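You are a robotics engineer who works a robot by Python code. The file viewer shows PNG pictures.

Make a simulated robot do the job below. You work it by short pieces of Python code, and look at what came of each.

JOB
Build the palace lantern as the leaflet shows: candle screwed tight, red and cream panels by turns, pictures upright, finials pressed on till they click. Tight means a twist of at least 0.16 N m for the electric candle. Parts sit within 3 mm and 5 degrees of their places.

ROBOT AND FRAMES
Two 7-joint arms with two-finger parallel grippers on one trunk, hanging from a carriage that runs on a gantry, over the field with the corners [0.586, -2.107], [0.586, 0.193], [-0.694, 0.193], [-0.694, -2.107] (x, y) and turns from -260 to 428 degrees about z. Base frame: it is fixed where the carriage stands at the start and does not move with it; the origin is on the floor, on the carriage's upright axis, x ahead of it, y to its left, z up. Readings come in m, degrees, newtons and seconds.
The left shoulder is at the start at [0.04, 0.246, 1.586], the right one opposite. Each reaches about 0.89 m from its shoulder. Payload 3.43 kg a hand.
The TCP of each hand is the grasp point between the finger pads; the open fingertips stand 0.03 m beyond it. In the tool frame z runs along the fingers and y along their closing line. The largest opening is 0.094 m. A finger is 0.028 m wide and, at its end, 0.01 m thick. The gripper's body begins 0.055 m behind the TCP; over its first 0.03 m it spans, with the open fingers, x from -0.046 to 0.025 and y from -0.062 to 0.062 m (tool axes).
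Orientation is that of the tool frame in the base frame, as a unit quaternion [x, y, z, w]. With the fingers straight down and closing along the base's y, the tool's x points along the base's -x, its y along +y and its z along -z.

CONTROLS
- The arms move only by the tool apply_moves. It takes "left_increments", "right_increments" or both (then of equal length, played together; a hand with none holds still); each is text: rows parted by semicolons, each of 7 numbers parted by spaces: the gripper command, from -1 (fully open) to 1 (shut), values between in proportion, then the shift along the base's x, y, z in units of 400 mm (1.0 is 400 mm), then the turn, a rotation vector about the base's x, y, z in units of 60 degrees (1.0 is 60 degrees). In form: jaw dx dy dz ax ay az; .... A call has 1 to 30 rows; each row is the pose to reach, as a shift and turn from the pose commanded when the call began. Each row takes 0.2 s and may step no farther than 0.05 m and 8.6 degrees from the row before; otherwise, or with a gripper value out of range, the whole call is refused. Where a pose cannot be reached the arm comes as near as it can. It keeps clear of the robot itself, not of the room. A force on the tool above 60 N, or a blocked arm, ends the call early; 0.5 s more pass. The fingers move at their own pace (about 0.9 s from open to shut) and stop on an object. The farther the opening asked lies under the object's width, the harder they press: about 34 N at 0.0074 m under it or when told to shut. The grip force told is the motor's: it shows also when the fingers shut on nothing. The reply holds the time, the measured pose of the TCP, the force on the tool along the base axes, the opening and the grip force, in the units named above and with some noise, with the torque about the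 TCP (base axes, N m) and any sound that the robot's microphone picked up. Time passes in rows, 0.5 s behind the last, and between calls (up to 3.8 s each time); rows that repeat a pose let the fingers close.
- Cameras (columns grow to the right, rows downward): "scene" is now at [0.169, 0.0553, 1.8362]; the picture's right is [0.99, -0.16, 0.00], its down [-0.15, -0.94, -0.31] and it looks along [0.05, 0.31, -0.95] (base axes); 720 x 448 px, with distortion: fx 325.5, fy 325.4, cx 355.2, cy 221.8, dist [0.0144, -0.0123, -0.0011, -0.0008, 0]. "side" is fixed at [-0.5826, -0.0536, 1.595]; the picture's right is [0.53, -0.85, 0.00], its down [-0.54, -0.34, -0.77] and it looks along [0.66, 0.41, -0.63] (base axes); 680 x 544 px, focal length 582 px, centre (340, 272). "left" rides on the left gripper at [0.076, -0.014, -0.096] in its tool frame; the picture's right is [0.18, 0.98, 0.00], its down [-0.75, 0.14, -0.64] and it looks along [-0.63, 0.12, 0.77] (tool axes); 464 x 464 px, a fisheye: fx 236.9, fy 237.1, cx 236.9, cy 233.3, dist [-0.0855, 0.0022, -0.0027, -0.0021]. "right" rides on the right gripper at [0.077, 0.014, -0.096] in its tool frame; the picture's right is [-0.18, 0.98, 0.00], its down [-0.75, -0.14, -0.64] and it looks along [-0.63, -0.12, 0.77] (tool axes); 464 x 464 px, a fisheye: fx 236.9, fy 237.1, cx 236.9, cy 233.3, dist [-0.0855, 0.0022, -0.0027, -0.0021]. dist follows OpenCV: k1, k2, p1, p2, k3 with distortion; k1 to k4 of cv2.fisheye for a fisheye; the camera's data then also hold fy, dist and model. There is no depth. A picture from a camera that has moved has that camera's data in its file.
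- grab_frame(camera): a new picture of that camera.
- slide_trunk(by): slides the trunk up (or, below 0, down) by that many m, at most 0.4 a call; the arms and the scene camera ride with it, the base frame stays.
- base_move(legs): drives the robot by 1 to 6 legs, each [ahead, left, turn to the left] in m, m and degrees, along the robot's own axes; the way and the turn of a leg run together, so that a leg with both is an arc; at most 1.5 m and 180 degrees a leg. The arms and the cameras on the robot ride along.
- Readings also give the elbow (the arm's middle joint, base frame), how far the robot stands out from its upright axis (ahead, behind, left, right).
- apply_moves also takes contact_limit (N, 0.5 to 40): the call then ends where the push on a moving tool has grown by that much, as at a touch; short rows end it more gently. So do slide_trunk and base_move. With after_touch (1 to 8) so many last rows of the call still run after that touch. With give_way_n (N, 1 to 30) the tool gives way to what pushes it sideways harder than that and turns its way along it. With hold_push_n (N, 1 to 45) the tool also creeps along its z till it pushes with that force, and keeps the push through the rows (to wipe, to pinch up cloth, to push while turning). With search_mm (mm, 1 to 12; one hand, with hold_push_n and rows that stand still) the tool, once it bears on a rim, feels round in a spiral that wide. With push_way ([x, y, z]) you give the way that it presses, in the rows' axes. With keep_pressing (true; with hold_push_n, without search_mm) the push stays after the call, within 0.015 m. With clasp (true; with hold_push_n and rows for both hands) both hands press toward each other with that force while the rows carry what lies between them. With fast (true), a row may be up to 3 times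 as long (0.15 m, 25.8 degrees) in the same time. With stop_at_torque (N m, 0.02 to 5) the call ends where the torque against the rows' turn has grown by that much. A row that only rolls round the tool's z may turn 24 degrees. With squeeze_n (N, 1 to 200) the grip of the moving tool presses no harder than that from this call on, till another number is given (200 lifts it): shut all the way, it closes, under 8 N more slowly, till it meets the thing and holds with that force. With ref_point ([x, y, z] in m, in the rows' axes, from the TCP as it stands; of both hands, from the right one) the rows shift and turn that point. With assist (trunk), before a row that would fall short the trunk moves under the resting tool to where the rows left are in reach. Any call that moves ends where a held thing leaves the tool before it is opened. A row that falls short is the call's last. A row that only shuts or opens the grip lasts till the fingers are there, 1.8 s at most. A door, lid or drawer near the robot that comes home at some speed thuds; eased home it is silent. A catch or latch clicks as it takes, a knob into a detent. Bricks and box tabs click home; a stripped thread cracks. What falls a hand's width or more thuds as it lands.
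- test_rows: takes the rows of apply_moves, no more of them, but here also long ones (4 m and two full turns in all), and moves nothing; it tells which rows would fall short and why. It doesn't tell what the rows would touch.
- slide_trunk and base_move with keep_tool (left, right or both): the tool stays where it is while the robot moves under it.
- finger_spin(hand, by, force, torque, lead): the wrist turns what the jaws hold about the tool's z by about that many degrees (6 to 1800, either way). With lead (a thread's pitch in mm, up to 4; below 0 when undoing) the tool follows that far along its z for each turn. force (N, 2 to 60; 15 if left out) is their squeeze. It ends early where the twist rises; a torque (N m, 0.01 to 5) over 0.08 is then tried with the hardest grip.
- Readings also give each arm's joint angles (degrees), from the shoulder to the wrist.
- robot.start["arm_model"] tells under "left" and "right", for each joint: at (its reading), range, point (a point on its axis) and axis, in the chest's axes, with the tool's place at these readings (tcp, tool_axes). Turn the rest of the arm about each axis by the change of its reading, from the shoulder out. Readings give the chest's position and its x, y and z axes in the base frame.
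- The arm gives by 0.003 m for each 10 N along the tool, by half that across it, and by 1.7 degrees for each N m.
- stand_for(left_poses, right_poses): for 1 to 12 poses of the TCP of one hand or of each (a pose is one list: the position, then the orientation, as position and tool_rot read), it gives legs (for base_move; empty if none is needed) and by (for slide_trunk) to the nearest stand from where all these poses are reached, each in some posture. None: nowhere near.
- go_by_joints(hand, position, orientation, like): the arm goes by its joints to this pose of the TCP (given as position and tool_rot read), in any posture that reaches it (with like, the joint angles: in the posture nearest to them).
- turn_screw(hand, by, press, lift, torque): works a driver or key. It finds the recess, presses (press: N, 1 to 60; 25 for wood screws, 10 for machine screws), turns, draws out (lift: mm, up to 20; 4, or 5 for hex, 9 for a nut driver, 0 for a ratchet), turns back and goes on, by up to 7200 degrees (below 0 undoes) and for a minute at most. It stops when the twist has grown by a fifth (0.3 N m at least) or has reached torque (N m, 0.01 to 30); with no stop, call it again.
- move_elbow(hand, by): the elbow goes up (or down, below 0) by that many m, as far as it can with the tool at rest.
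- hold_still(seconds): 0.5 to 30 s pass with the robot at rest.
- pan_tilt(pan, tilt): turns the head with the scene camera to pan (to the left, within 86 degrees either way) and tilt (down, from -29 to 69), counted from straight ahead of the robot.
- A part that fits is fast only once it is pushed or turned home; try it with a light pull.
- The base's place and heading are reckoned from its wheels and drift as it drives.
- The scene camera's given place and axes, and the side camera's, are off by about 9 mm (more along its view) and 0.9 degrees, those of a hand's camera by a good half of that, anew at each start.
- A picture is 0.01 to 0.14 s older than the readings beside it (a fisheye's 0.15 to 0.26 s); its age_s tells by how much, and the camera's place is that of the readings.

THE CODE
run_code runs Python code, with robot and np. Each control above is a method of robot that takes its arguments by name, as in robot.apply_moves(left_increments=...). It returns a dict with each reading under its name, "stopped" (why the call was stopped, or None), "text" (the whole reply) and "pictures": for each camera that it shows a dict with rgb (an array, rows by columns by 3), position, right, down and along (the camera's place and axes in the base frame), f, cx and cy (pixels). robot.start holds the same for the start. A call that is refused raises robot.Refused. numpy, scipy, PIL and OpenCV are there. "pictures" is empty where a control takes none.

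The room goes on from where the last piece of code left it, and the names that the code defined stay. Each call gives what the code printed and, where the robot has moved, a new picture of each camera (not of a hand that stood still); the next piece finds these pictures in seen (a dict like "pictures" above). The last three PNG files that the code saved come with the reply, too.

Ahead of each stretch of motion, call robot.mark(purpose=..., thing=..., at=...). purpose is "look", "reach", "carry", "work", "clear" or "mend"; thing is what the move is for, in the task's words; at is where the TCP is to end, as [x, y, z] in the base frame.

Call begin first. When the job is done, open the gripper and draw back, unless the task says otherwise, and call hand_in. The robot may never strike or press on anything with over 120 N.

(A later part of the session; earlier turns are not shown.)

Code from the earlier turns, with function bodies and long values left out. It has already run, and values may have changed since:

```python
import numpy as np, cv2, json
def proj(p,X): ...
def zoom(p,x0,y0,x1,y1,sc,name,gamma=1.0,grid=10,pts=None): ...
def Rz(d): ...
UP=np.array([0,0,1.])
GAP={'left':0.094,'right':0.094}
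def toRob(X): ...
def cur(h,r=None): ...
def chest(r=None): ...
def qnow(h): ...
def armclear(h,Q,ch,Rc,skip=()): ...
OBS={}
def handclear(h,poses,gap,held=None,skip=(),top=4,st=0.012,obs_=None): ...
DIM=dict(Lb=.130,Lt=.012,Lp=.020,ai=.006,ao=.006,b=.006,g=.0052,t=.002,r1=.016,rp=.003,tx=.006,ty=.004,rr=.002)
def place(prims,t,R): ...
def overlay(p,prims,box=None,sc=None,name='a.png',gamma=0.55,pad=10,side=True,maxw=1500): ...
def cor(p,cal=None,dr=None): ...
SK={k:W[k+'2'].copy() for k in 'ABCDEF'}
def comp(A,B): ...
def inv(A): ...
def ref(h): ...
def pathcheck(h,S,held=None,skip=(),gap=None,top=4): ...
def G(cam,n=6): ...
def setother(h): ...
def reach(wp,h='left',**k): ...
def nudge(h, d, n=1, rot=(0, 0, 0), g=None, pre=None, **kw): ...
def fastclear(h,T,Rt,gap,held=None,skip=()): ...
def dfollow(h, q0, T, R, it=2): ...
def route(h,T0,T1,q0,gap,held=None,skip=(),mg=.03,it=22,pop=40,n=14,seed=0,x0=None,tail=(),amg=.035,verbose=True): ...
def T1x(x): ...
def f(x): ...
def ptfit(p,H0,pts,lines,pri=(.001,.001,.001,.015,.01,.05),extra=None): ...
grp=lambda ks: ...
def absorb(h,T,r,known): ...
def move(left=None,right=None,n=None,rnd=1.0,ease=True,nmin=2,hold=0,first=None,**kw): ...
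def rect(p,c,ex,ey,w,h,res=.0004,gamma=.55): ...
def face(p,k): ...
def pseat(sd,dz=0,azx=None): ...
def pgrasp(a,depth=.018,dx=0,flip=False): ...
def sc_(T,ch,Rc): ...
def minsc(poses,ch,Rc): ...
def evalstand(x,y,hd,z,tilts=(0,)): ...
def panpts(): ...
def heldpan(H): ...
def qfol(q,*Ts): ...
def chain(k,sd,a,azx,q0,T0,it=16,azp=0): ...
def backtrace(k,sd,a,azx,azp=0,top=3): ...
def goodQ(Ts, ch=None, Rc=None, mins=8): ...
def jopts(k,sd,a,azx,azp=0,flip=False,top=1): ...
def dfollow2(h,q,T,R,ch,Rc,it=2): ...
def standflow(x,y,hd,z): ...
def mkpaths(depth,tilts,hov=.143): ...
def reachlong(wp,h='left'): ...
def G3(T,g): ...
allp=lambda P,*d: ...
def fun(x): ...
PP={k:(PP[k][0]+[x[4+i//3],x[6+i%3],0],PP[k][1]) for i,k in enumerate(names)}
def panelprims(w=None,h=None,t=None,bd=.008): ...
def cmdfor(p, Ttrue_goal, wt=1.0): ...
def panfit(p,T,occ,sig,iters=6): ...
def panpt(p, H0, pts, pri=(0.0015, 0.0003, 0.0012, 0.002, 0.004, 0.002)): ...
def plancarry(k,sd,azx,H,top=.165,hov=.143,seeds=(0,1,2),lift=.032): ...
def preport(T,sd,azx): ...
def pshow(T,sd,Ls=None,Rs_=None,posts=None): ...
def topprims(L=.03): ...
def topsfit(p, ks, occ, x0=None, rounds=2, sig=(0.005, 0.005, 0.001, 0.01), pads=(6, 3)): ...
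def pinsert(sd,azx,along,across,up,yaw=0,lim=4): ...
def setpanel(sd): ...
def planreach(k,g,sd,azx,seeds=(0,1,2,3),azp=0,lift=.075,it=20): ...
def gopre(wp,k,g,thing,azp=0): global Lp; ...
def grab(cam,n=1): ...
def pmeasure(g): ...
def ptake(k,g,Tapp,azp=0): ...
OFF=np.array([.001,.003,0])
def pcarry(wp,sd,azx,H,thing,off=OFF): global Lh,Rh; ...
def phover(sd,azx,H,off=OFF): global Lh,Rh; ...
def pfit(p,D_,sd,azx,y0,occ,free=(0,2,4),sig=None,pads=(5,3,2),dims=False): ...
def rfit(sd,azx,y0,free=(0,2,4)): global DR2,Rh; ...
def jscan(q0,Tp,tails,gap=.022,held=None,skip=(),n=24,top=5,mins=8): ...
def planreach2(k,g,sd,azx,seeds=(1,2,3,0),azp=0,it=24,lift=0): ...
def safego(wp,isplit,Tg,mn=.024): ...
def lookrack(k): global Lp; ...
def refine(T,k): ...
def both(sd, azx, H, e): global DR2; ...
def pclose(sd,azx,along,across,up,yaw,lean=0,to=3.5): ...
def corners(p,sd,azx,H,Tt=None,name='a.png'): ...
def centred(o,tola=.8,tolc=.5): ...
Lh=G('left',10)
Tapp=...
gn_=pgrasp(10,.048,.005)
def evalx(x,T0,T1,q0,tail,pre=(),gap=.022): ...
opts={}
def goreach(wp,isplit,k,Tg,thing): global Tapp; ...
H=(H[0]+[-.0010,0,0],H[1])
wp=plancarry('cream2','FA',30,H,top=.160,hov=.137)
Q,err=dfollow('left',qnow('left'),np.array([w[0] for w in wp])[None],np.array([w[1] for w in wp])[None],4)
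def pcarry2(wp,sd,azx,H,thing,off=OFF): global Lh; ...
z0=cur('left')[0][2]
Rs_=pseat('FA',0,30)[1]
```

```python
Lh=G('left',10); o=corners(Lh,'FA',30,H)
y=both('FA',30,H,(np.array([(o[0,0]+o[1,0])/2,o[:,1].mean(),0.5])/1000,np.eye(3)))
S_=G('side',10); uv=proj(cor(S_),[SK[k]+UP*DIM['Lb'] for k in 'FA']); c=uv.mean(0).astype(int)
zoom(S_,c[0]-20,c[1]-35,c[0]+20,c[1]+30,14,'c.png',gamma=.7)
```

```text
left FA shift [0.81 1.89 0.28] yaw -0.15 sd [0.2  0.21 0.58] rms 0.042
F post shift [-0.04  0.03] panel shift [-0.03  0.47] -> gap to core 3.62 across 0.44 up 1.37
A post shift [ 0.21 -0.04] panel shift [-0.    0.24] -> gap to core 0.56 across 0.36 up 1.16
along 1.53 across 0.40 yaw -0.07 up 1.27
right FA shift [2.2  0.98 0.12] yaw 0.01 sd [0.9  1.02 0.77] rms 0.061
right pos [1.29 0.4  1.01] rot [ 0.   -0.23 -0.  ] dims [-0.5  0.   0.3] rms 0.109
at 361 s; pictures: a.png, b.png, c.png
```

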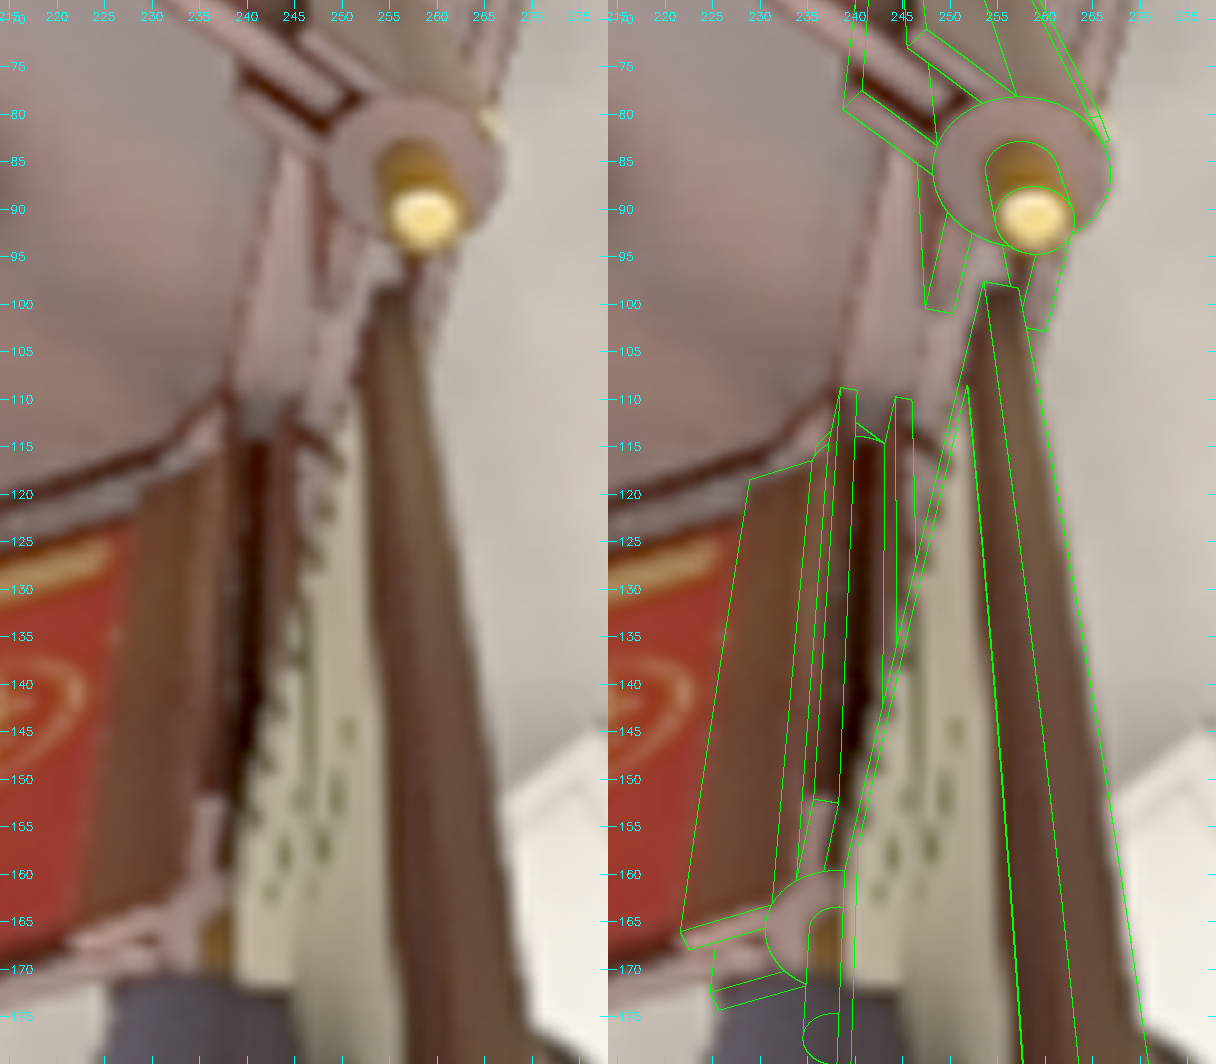

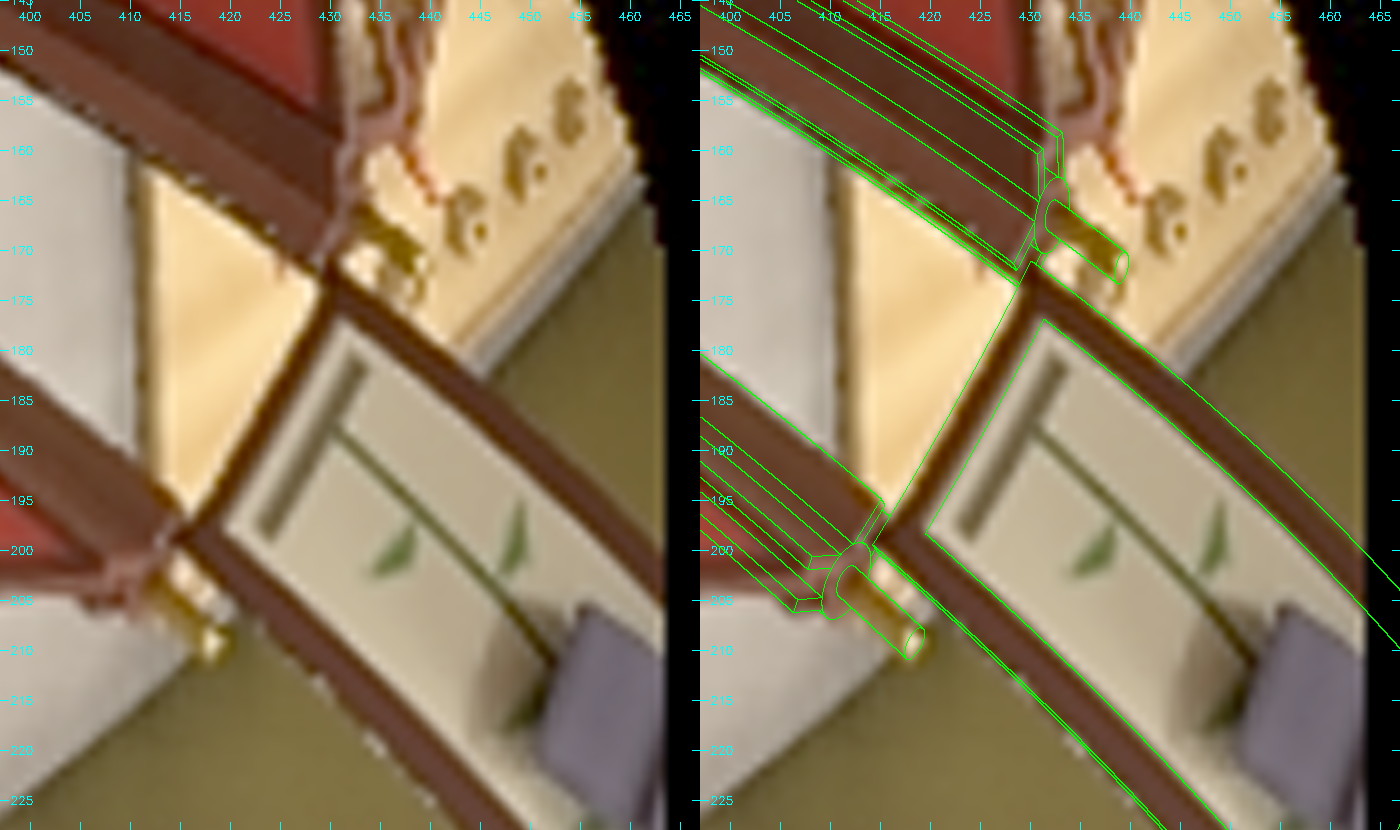

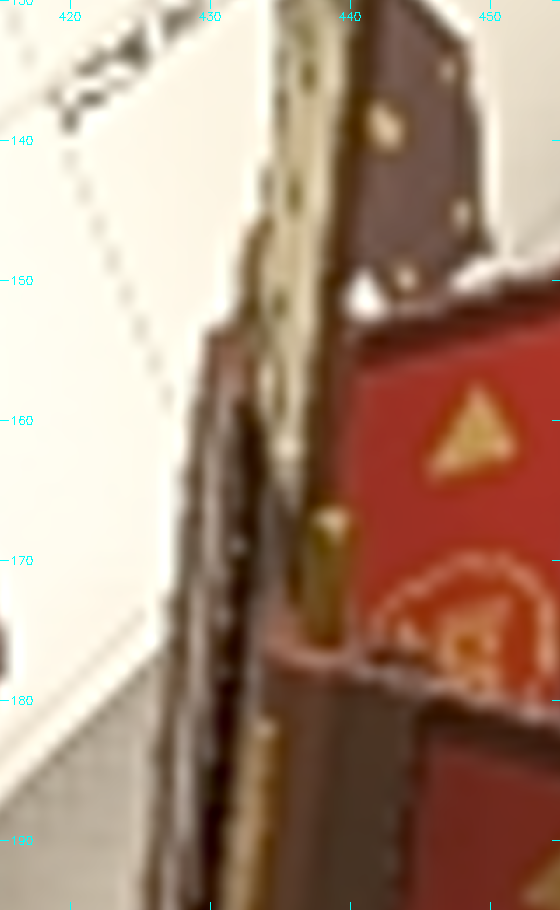

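```python
z0=cur('left')[0][2]
r=nudge('left',[0,0,-(DIM['Lb']+.007)],20,pre=Rs_@np.array([-1.4,-0.45,0.8])/1000,contact_limit=4)
print('travel',z0-cur('left')[0][2])
```

```text
t 367.1 stopped: stopped in row 22 (left hand): the force on the tool changed by as much as was asked; the commanded pose now lies on the row's line, as far along as the tool got
  left [0.385, 0.3257, 1.0135] F [-0.4, 0.3, 0.2] T [-0.01, 0.0, 0.01] gap 0.0073 grip 27.2 q [3.2, -2.6, -6.0, 81.1, -4.0, -75.2, -15.7]
  left joints allow a turn about the tool's z of: [300.0, -60.0] | chest position: [0.2583, -0.1591, 1.6021]
  moved mm [  -1.8   -1.8 -130.9]
travel 0.13090000000000002
at 367 s; pictures: scene, left, side
```

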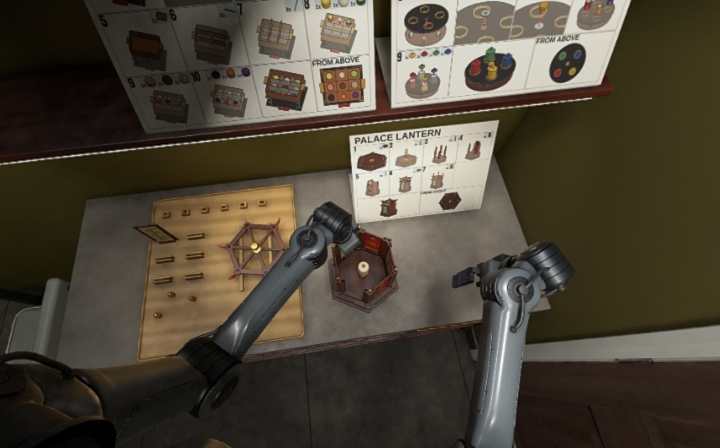

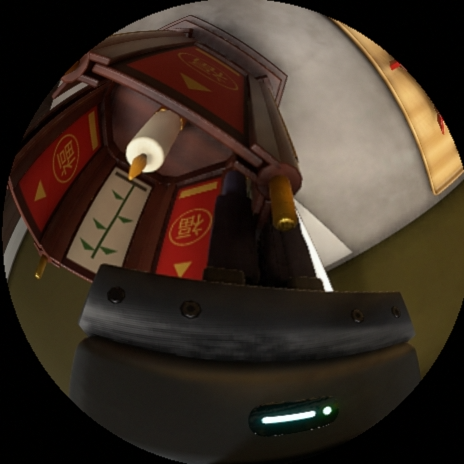

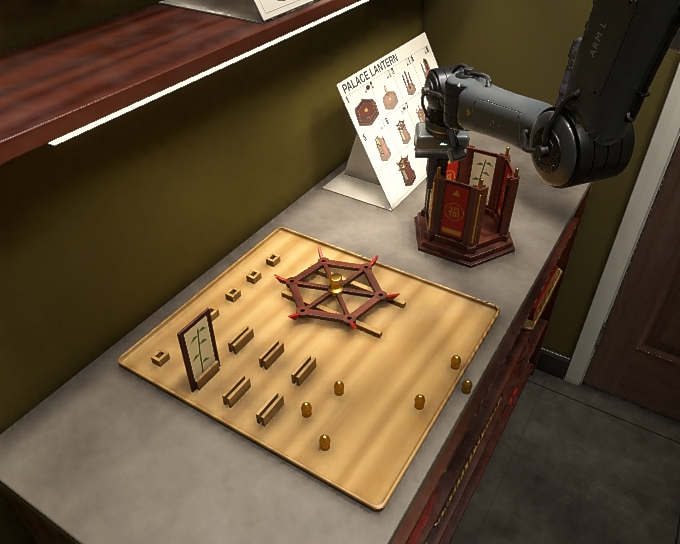

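```python
setpanel('FA')
t1,R1=ref('left'); Tl=(t1+UP*.08,R1); ql=qfol(qnow('left'),(t1+UP*.04,R1),Tl); cand=[]; setother('left'); pre=[(t1+UP*.06,R1,.018),G3(Tl,.02)]; GAP['left']=.018
for a in (8,):
  gn_=pgrasp(a,.048,.005); Tg=comp((PP['cream1'][0],Rz(0)),gn_); Tp=(Tg[0]+UP*.062,Tg[1])
  for s in (0,1,2):
    rw,bx,Q=route('left',Tl,Tp,ql,.022,tail=[Tg],it=24,seed=s,mg=.025,amg=.036); wp,ok=evalx(bx,Tl,Tp,ql,[Tg],pre); cand.append((a,wp,bx,Q,ok))
  Tl2=(Tg[0]+UP*.032,Tg[1]); sv=OBS.pop('cream1')
  for azx in (-30,150):
    Tq=comp(pseat('DE',.16,azx),gn_)
    for s in (0,1):
      rw2,bx2,Q2=route('left',Tl2,Tq,qfol(Q[-1],Tl2),.005,heldpan(inv(gn_)),tail=[comp(pseat('DE',dz,azx),gn_) for dz in(.14,.07,0)],it=18,skip=tuple(n for n in OBS if n.startswith('rack')),mg=.022,seed=s)
      print(azx,reachlong(wp+[G3(Tg,0),G3(Tl2,0)]+rw2+[G3(comp(pseat('DE',-.003,azx),gn_),0)])[1][:200])
  OBS['cream1']=sv
```

```text
len 0.61 turn 68 dj 125 hand +0.000 env 0.031 body 0.076 lim 12 j2 3 pen 0.27 qend [  12.   30.   65.   36.  -23.  -71. -102.]
env 0.031 lim 12 j2 3 [  12.   23.   71.   55.  -29.  -85. -100.] 17 True
len 0.59 turn 68 dj 115 hand +0.000 env 0.031 body 0.076 lim 11 j2 2 pen 0.30 qend [  12.   30.   64.   36.  -24.  -71. -101.]
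env 0.031 lim 11 j2 2 [ 12.  24.  71.  55. -30. -85. -99.] 17 True
len 0.60 turn 66 dj 135 hand +0.000 env 0.030 body 0.075 lim 12 j2 3 pen 0.26 qend [  13.   29.   65.   37.  -21.  -72. -105.]
env 0.030 lim 12 j2 3 [  12.   23.   71.   56.  -25.  -86. -103.] 17 True
len 0.67 turn 49 dj 147 hand -0.000 env 0.060 body 0.020 lim 8 j2 -6 pen 0.38 qend [ -8.  -6. -13.  91.  -2. -82. -71.]
-30 every row is in reach
len 0.66 turn 57 dj 145 hand -0.000 env 0.056 body 0.023 lim 8 j2 -6 pen 0.36 qend [ -8.  -6. -13.  91.  -1. -82. -72.]
-30 every row is in reach
len 0.65 turn 161 dj 243 hand -0.000 env 0.041 body 0.054 lim -1 j2 4 pen 0.47 qend [  2.   5. -40.  86.  29. -90. 105.]
150 left hand would fall short: row 21, 22, 23, 24, 25, 26, 27, 28, 29, 30 (row 21: joint 5, 7 at its end (1 is at the shoulder); short by 0.042 m and 10.0 degrees; another posture of the arm reaches the 
len 0.65 turn 161 dj 243 hand -0.000 env 0.043 body 0.054 lim -1 j2 3 pen 0.47 qend [  2.   5. -40.  86.  29. -90. 106.]
150 left hand would fall short: row 21, 22, 23, 24, 25, 26, 27, 28, 29, 30 (row 21: joint 5, 7 at its end (1 is at the shoulder); short by 0.025 m and 6.0 degrees; another posture of the arm reaches the l
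at 367 s; pictures: scene, side
```

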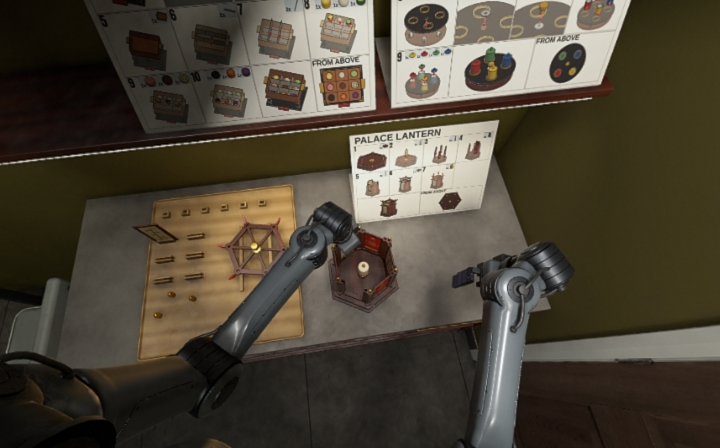

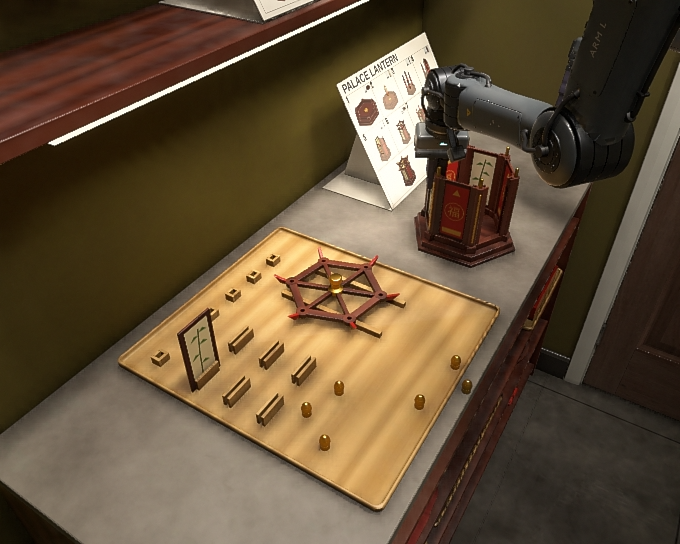

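```python
gn_=pgrasp(10,.048,.005); Tg=comp((PP['cream1'][0],Rz(0)),gn_); Tp=(Tg[0]+UP*.062,Tg[1])
wp,ok=evalx(cand[0][2],Tl,Tp,ql,[Tg],pre); print(np.array([w[0] for w in wp]).round(3))
S,n,ok,t=reach(wp); pathcheck('left',S,gap=.022,top=6,skip=('panFA','postF','postA'))
Tl2=(Tg[0]+UP*.032,Tg[1]); ok2,t=reachlong(wp+[G3(Tg,0),G3(Tl2,0)]); print(ok,ok2)
hc=fastclear('left',np.array([w[0] for w in wp[2:]]),np.array([w[1] for w in wp[2:]]),.022,None,()); print(hc.round(3))
if ok and ok2 and hc.min()>.012: goreach(wp,7,'cream1',Tg,'cream panel')
```

```text
env 0.032 lim 13 j2 2 [  13.   24.   73.   54.  -28.  -86. -102.] 17 True
[[ 0.387  0.327  1.074]
 [ 0.387  0.327  1.094]
 [ 0.303  0.342  1.11 ]
 [ 0.23   0.342  1.112]
 [ 0.165  0.335  1.105]
 [ 0.103  0.328  1.09 ]
 [ 0.042  0.329  1.073]
 [-0.021  0.346  1.056]
 [-0.09   0.387  1.044]
 [-0.168  0.46   1.041]]
[(('tip', 'cream1'), (0.0146, 14)), (('tip', 'pinA'), (0.0212, 0)), (('finger', 'pinF'), (0.0224, 0)), (('tip', 'pinF'), (0.0226, 2)), (('finger', 'pinA'), (0.0251, 0)), (('tip', 'panAB'), (0.0281, 0))]
True True
[0.047 0.087 0.096 0.106 0.109 0.11  0.063 0.017]
t 370.6 stopped: None
  left [0.039, 0.3269, 1.0736] F [1.1, -0.4, -0.2] T [-0.02, 0.0, 0.03] gap 0.0216 grip 0.0 q [-15.0, 4.7, 26.8, 105.2, -16.8, -99.1, -52.3]
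  left joints allow a turn about the tool's z of: [160.0, -280.0] | chest position: [0.2583, -0.1592, 1.6021]
  err mm [-0.8 -0.5  0.8] deg [ 0.01  0.04 -0.17]
rest env [0.053 0.042 0.031 0.059] lim [19. 22. 29. 31.] [  13.   31.   67.   33.  -22.  -71. -106.]
t 372.6 stopped: None
  left [-0.1705, 0.4592, 1.042] F [1.0, -0.5, 0.4] T [0.0, -0.01, 0.0] gap 0.0216 grip 0.1 q [13.2, 25.1, 73.0, 52.1, -30.9, -85.7, -99.4]
  left joints allow a turn about the tool's z of: [190.0, -360.0] | chest position: [0.2583, -0.1591, 1.6021]
  err mm [0.2 1.8 1.3] deg [ 0.1  -0.1   0.02]
rigid [ 3.15  1.21 -1.85] [0.06 0.03 0.04] sd [0.67 0.19 0.85] rms 0.062
rigid [ 0.61  0.12 -0.2 ] [0.19 0.   0.21] sd [0.54 0.16 0.45] rms 0.059
top middle apparent - model [ 3.77  1.19 -2.05]
rigid [ 0.5   0.02 -0.2 ] [-0.09  0.01  0.15] sd [0.55 0.16 0.45] rms 0.058
rigid [ 0.05  0.02 -0.16] [-0.04  0.02  0.12] sd [0.53 0.17 0.45] rms 0.059
top middle apparent - model [ 4.33  1.3  -2.41] [0.12 0.06 0.53]
at 373 s; pictures: scene, left, side, a.png
```

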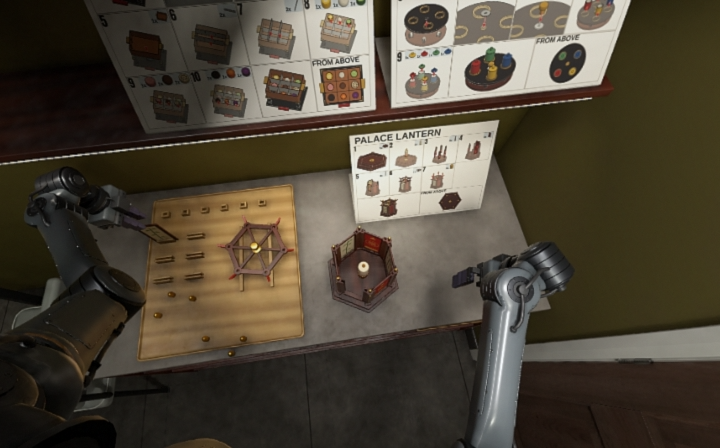

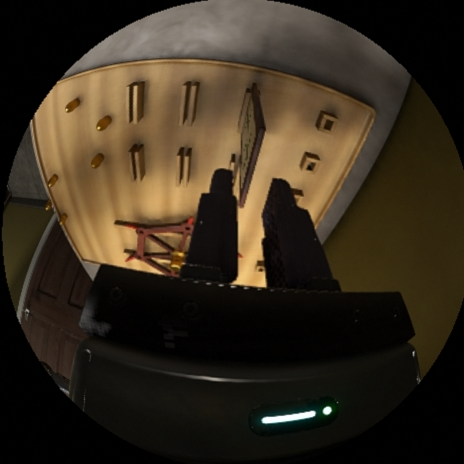

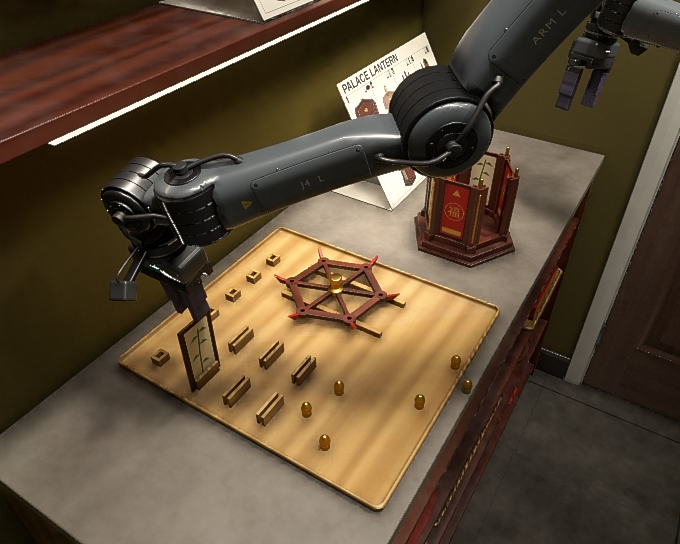

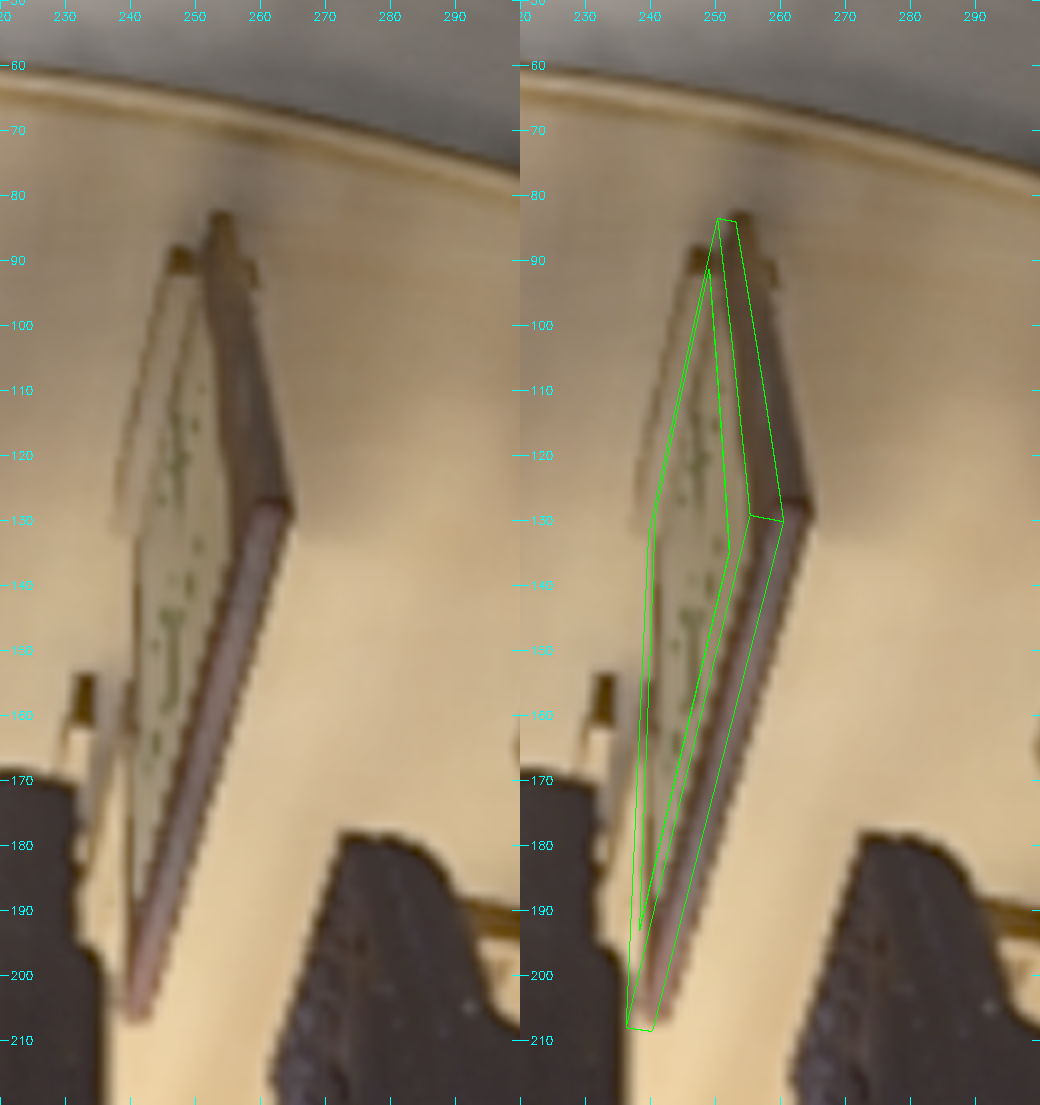

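```python
Tapp=refine((PP['cream1'][0]+np.array([.001,.0038,-.0005]),PP['cream1'][1]),'cream1'); overlay(Lp,place(panelprims(),*Tapp),name='a.png',box=(220,50,300,220),sc=6.5)
```

```text
rigid [ 0.29 -0.89  0.33] [-0.33  0.03 -0.09] sd [0.34 0.1  0.38] rms 0.043
rigid [-0.   -0.01  0.06] [-0.01  0.02 -0.06] sd [0.35 0.1  0.39] rms 0.047
top middle apparent - model [ 1.31  3.09 -0.11] [-0.35  0.05 -0.15]
at 373 s; pictures: a.png
```

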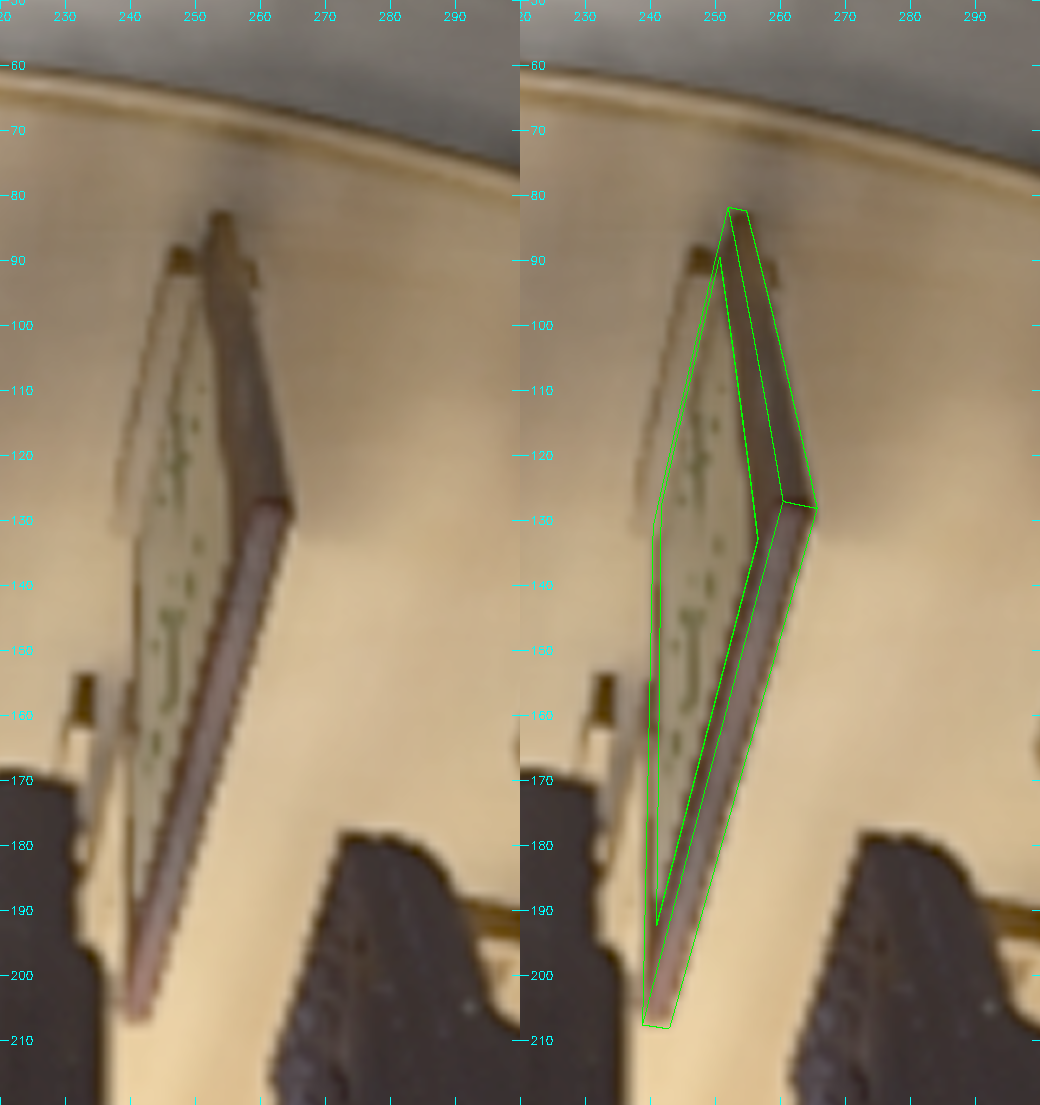

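```python
H,Lg=ptake('cream1',gn_,Tapp); print(H,inv(gn_))
H=(H[0]+[-.0010,0.0002,0],H[1])
wp=plancarry('cream1','DE',-30,H,top=.157,hov=.137)
Q,err=dfollow('left',qnow('left'),np.array([w[0] for w in wp])[None],np.array([w[1] for w in wp])[None],4); print(Q[0].round()); print([a.round(3) for a in armclear('left',Q[0],*chest(),('lantern',))])
```

```text
t 374.2 stopped: None
  left [-0.1691, 0.4593, 0.9788] F [-0.3, -0.3, 0.6] T [0.04, 0.0, 0.01] gap 0.0152 grip 0.1 q [13.7, 32.0, 65.8, 31.0, -23.7, -69.8, -103.5]
  left joints allow a turn about the tool's z of: [90.0, -340.0] | chest position: [0.2583, -0.1591, 1.6021]
  err mm [ 0.4 -0.5  0.7] deg [0.1  0.02 0.02]
t 375.4 stopped: None
  left [-0.169, 0.4592, 0.9786] F [0.4, -0.3, 0.3] T [-0.04, 0.01, -0.01] gap 0.0074 grip 19.2 q [13.7, 32.0, 65.8, 31.0, -23.7, -69.8, -103.5]
  left joints allow a turn about the tool's z of: [90.0, -340.0] | chest position: [0.2583, -0.1591, 1.6021]
rigid [-1.81 -0.26 -0.35] [-0.04  0.   -0.01] sd [0.28 0.12 0.55] rms 0.030
(array([ 0.0208, -0.0003,  0.1133]), array([[-0.9848, -0.    , -0.1737],
       [-0.0002,  1.    ,  0.0007],
       [ 0.1737,  0.0007, -0.9848]])) (array([0.0198, 0.    , 0.1133]), array([[-0.9848,  0.    , -0.1736],
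       [ 0.    ,  1.    ,  0.    ],
       [ 0.1736,  0.    , -0.9848]]))
len 0.67 turn 53 dj 144 hand -0.001 env 0.066 body 0.012 lim 9 j2 -8 pen 0.49 qend [ -9.  -8. -10.  92.  -1. -82. -76.]
18 True True every row is in reach every row is in reach
[(('held', 'pinE'), (0.0038, 15)), (('held', 'pinD'), (0.0045, 17)), (('held', 'postD'), (0.007, 17)), (('held', 'postE'), (0.007, 17)), (('held', 'panCD'), (0.0169, 17))]
[[-0.167  0.462  1.002]
 [-0.167  0.462  1.01 ]
 [-0.113  0.441  1.003]
 [-0.058  0.401  1.004]
 [ 0.001  0.351  1.015]
 [ 0.064  0.297  1.033]
 [ 0.134  0.248  1.058]
 [ 0.21   0.21   1.09 ]
 [ 0.295  0.192  1.127]
 [ 0.389  0.199  1.169]
 [ 0.389  0.199  1.149]]
[[  12.   29.   68.   41.  -28.  -76. -100.]
 [  12.   28.   69.   44.  -29.  -78.  -99.]
 [   4.   14.   62.   67.  -33.  -73.  -93.]
 [  -7.    5.   51.   84.  -28.  -70.  -88.]
 [ -17.    0.   37.   98.  -18.  -71.  -84.]
 [ -27.    1.   22.  109.   -8.  -76.  -78.]
 [ -30.    5.    7.  117.   -1.  -83.  -71.]
 [ -28.    6.   -5.  122.    1.  -92.  -66.]
 [ -20.    2.  -12.  122.   -0. -100.  -65.]
 [  -9.   -8.  -14.  116.   -1. -106.  -71.]
 [  -9.   -8.  -14.  113.   -2. -103.  -72.]]
[array([0.047, 0.043, 0.077, 0.094, 0.118, 0.145, 0.168, 0.182, 0.183, 0.161, 0.161]), array([0.207, 0.204, 0.146, 0.104, 0.081, 0.079, 0.092, 0.093, 0.06 , 0.01 , 0.011]), array([38.676, 36.726, 36.685, 27.509, 23.088, 23.965, 27.04 , 22.402, 14.907,  8.637, 11.853])]
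at 375 s; pictures: scene, left, side, a.png
```

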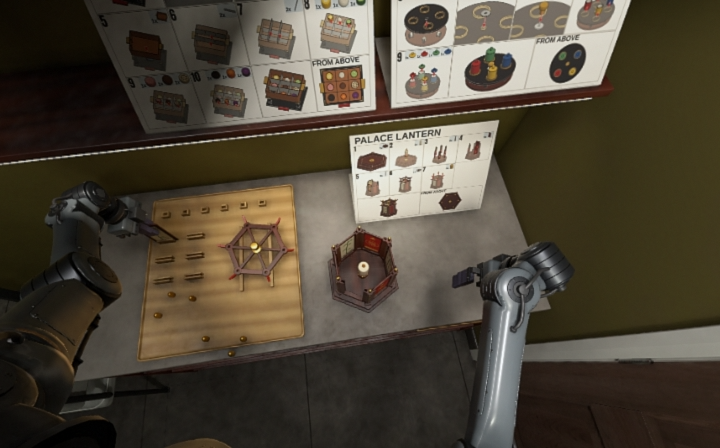

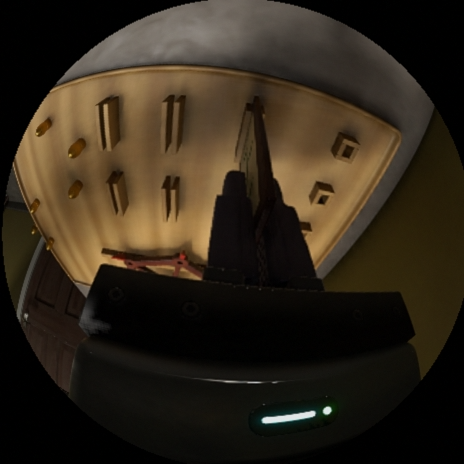

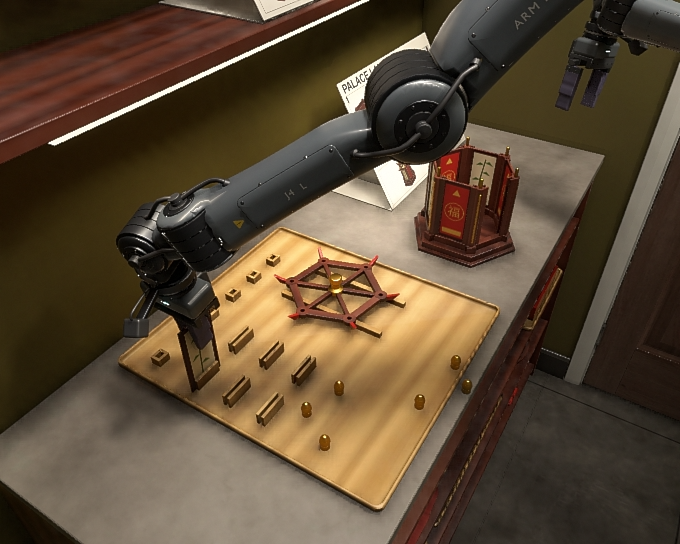

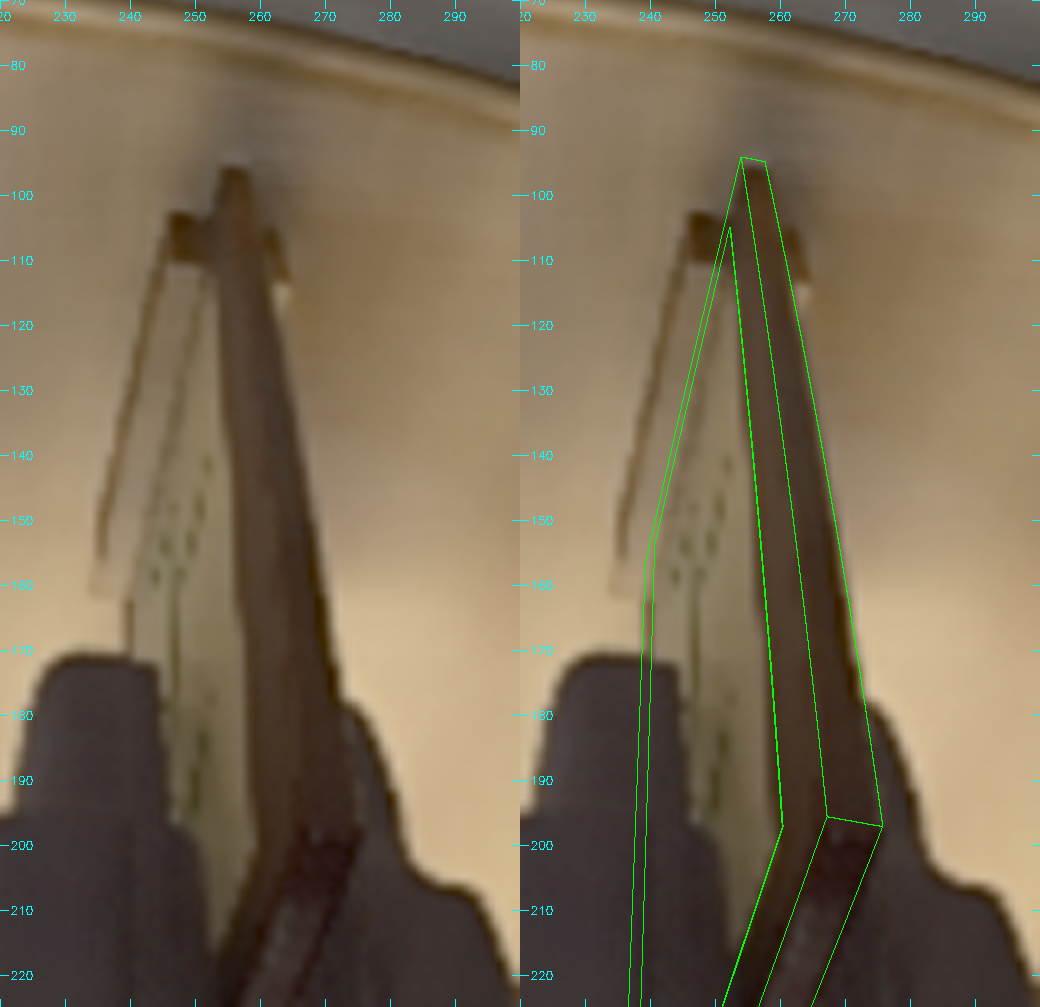

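```python
wq=[list(w) for w in wp]
for i,z in zip((2,3,4,5,6,7,8),(1.018,1.026,1.04,1.06,1.085,1.115,1.148)): wq[i][0]=np.r_[wq[i][0][:2],z]
for i,y in zip((4,5,6,7,8),(.36,.315,.272,.238,.213)): wq[i][0][1]=y
wq[9]=list(G3(comp(pseat('DE',.160,-30),inv(H)),0.0)); wq[9][0]=wq[9][0]+[-.002,0,0]
wq=[tuple(w) for w in wq]
S,n,ok,t=reach(wq,nmin=21); print(n,ok,t[:200]); pathcheck('left',S,heldpan(H),gap=.005,top=9)
Tb=[comp((t_,r_),H)[0] for t_,r_ in zip(S['left'][0],S['left'][1].as_matrix())]; print(np.array(Tb)[-7:].round(4))
Q,err=dfollow('left',qnow('left'),np.array([w[0] for w in wq])[None],np.array([w[1] for w in wq])[None],4); print(Q[0].round()); print([a.round(3) for a in armclear('left',Q[0],*chest(),('lantern',))])
print(reachlong(wq+[G3(comp(pseat('DE',-.003,-30),inv(H)),0)]))
```

```text
21 True every row is in reach
[(('held', 'rack-0.17_0.46'), (0.0001, 0)), (('held', 'pinE'), (0.0039, 18)), (('held', 'pinD'), (0.0045, 20)), (('held', 'postD'), (0.007, 20)), (('held', 'postE'), (0.007, 20)), (('held', 'panCD'), (0.0169, 20)), (('held', 'panEF'), (0.0169, 20)), (('held', 'rack-0.07_0.46'), (0.0172, 2)), (('held', 'rimL'), (0.0199, 0))]
[[0.2492 0.2299 1.0227]
 [0.2885 0.2183 1.0346]
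 [0.33   0.2101 1.0441]
 [0.3705 0.2026 1.052 ]
 [0.3886 0.1993 1.0451]
 [0.3894 0.1993 1.0355]
 [0.3896 0.1993 1.0342]]
[[  12.   29.   68.   41.  -28.  -76. -100.]
 [  12.   28.   69.   44.  -29.  -78.  -99.]
 [   4.   13.   64.   70.  -35.  -76.  -92.]
 [  -6.    3.   53.   88.  -31.  -74.  -87.]
 [ -16.   -0.   40.  101.  -24.  -75.  -81.]
 [ -24.    0.   26.  111.  -16.  -81.  -75.]
 [ -26.    2.   13.  119.  -13.  -88.  -68.]
 [ -24.    0.    4.  123.  -12.  -97.  -63.]
 [ -17.   -5.   -4.  122.  -13. -104.  -62.]
 [  -9.  -12.   -9.  116.  -13. -107.  -66.]
 [ -10.  -12.   -9.  113.  -13. -103.  -66.]]
[array([0.047, 0.043, 0.062, 0.075, 0.094, 0.116, 0.137, 0.152, 0.161, 0.159, 0.159]), array([ 0.207,  0.204,  0.143,  0.1  ,  0.081,  0.078,  0.079,  0.068,  0.034, -0.012, -0.007]), array([38.676, 36.726, 35.895, 26.482, 22.877, 23.344, 24.729, 17.924, 10.539,  7.89 , 11.377])]
(True, 'every row is in reach')
at 375 s; pictures: scene, side
```

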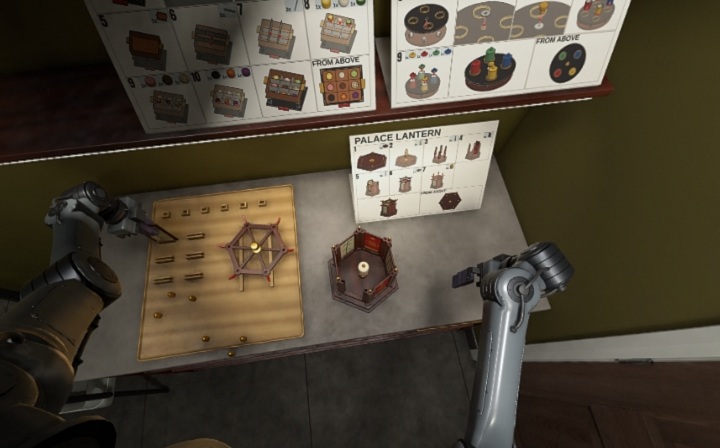

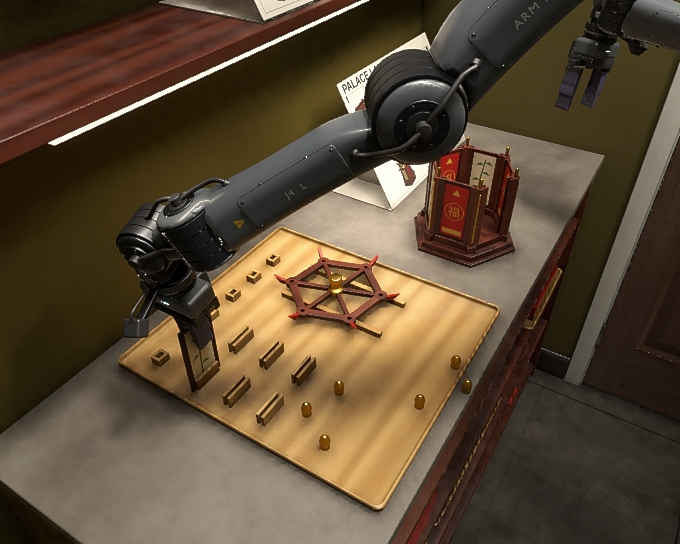

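```python
def finecheck(wq,H,skip=()):
    S,n,ok,t=reach(wq,nmin=21); P=S['left'][0]; R=S['left'][1]
    from scipy.spatial.transform import Slerp
    s=np.linspace(0,n-1,6*n); Pf=np.array([np.interp(s,np.arange(n),P[:,i]) for i in range(3)]).T; Rf=Slerp(np.arange(n),R)(s).as_matrix()
    print(n,ok,t[:100],handclear('left',list(zip(Pf,Rf)),.005,heldpan(H),skip,6))
    Q,err=dfollow('left',qnow('left'),P[None],R.as_matrix()[None],3); env,body,lim=armclear('left',Q[0],*chest(),('lantern',)); print(Q[0,-1].round(),'env %.3f body %.3f lim %.0f j2 %.0f'%(env.min(),body.min(),lim.min(),Q[0,:,1].min()))
for dy,zz,top in ((0,1.135,.160),(-.012,1.125,.158),(-.02,1.12,.158)):
    wq=[list(w) for w in wp]
    for i,z in zip((2,3,4,5,6,7,8),(1.016,1.02,1.028,1.042,1.062,1.092,zz)): wq[i][0]=np.r_[wq[i][0][:2],z]
    for i in (5,6,7,8): wq[i][0][1]+=dy
    wq[9]=list(G3(comp(pseat('DE',top,-30),inv(H)),0.0)); wq=[tuple(w) for w in wq]
    finecheck(wq,H,('rack-0.17_0.46',)); opts[dy]=wq
```

```text
21 True every row is in reach [(('held', 'pinE'), (0.0018, 110)), (('held', 'pinD'), (0.0045, 125)), (('held', 'postD'), (0.007, 125)), (('held', 'postE'), (0.007, 125)), (('held', 'rack-0.07_0.46'), (0.0147, 11)), (('held', 'panCD'), (0.0169, 125))]
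[  -9.   -9.  -12.  113.   -5. -103.  -70.] env 0.050 body 0.005 lim 9 j2 -9
21 True every row is in reach [(('held', 'pinE'), (0.0014, 109)), (('held', 'pinD'), (0.0045, 125)), (('held', 'postD'), (0.007, 125)), (('held', 'postE'), (0.007, 125)), (('held', 'rack-0.07_0.46'), (0.0148, 11)), (('held', 'panCD'), (0.0169, 125))]
[  -9.   -9.  -13.  113.   -4. -103.  -71.] env 0.050 body 0.007 lim 10 j2 -9
21 True every row is in reach [(('held', 'pinE'), (0.0019, 109)), (('held', 'pinD'), (0.0045, 125)), (('held', 'postD'), (0.007, 125)), (('held', 'postE'), (0.007, 125)), (('held', 'rack-0.07_0.46'), (0.0148, 10)), (('held', 'panCD'), (0.0169, 125))]
[  -9.   -9.  -13.  113.   -3. -103.  -71.] env 0.050 body 0.008 lim 10 j2 -9
at 375 s; pictures: scene, side
```

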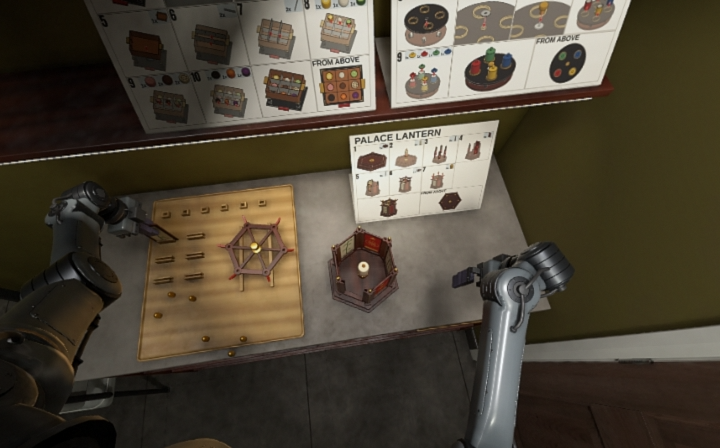

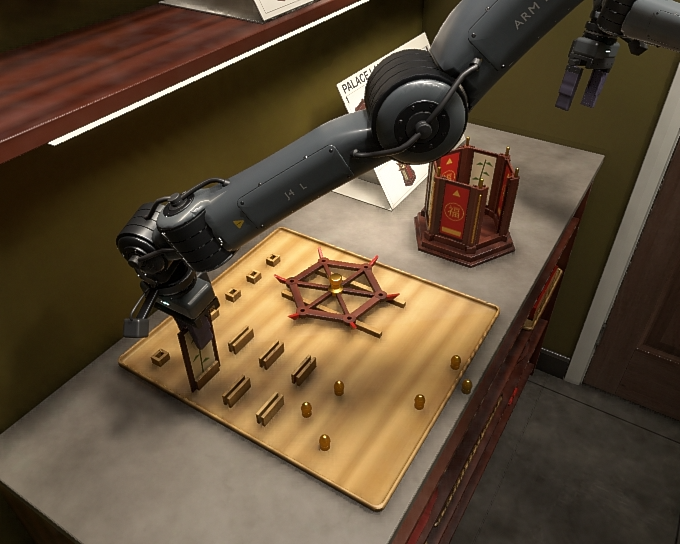

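```python
Rs_=pseat('DE',0,-30)[1]; Th=comp(pseat('DE',.138,-30),inv(H))
wq=[list(w) for w in opts[-.02]][:9]; wq[8][0]=np.array([.295,.168,1.122])
wq=[tuple(w) for w in wq]+[(Th[0]+Rs_@np.array([.002,-.030,.014]),Th[1],0.0),(Th[0]+Rs_@np.array([.001,-.004,.012]),Th[1],0.0),G3(Th,0.0)]
finecheck(wq,H,('rack-0.17_0.46',)); print(reachlong(wq+[G3(comp(pseat('DE',-.003,-30),inv(H)),0)])); print(OBS['pinE'][2])
```

```text
21 True every row is in reach [(('held', 'pinD'), (0.0045, 125)), (('held', 'pinE'), (0.0045, 125)), (('held', 'postD'), (0.008, 125)), (('held', 'postE'), (0.008, 125)), (('held', 'rack-0.07_0.46'), (0.0148, 10)), (('held', 'panCD'), (0.0173, 125))]
[  -9.   -9.  -13.  113.   -3. -103.  -71.] env 0.050 body 0.009 lim 10 j2 -9
(True, 'every row is in reach')
[0.004 0.004 0.081]
at 375 s; pictures: scene, side
```

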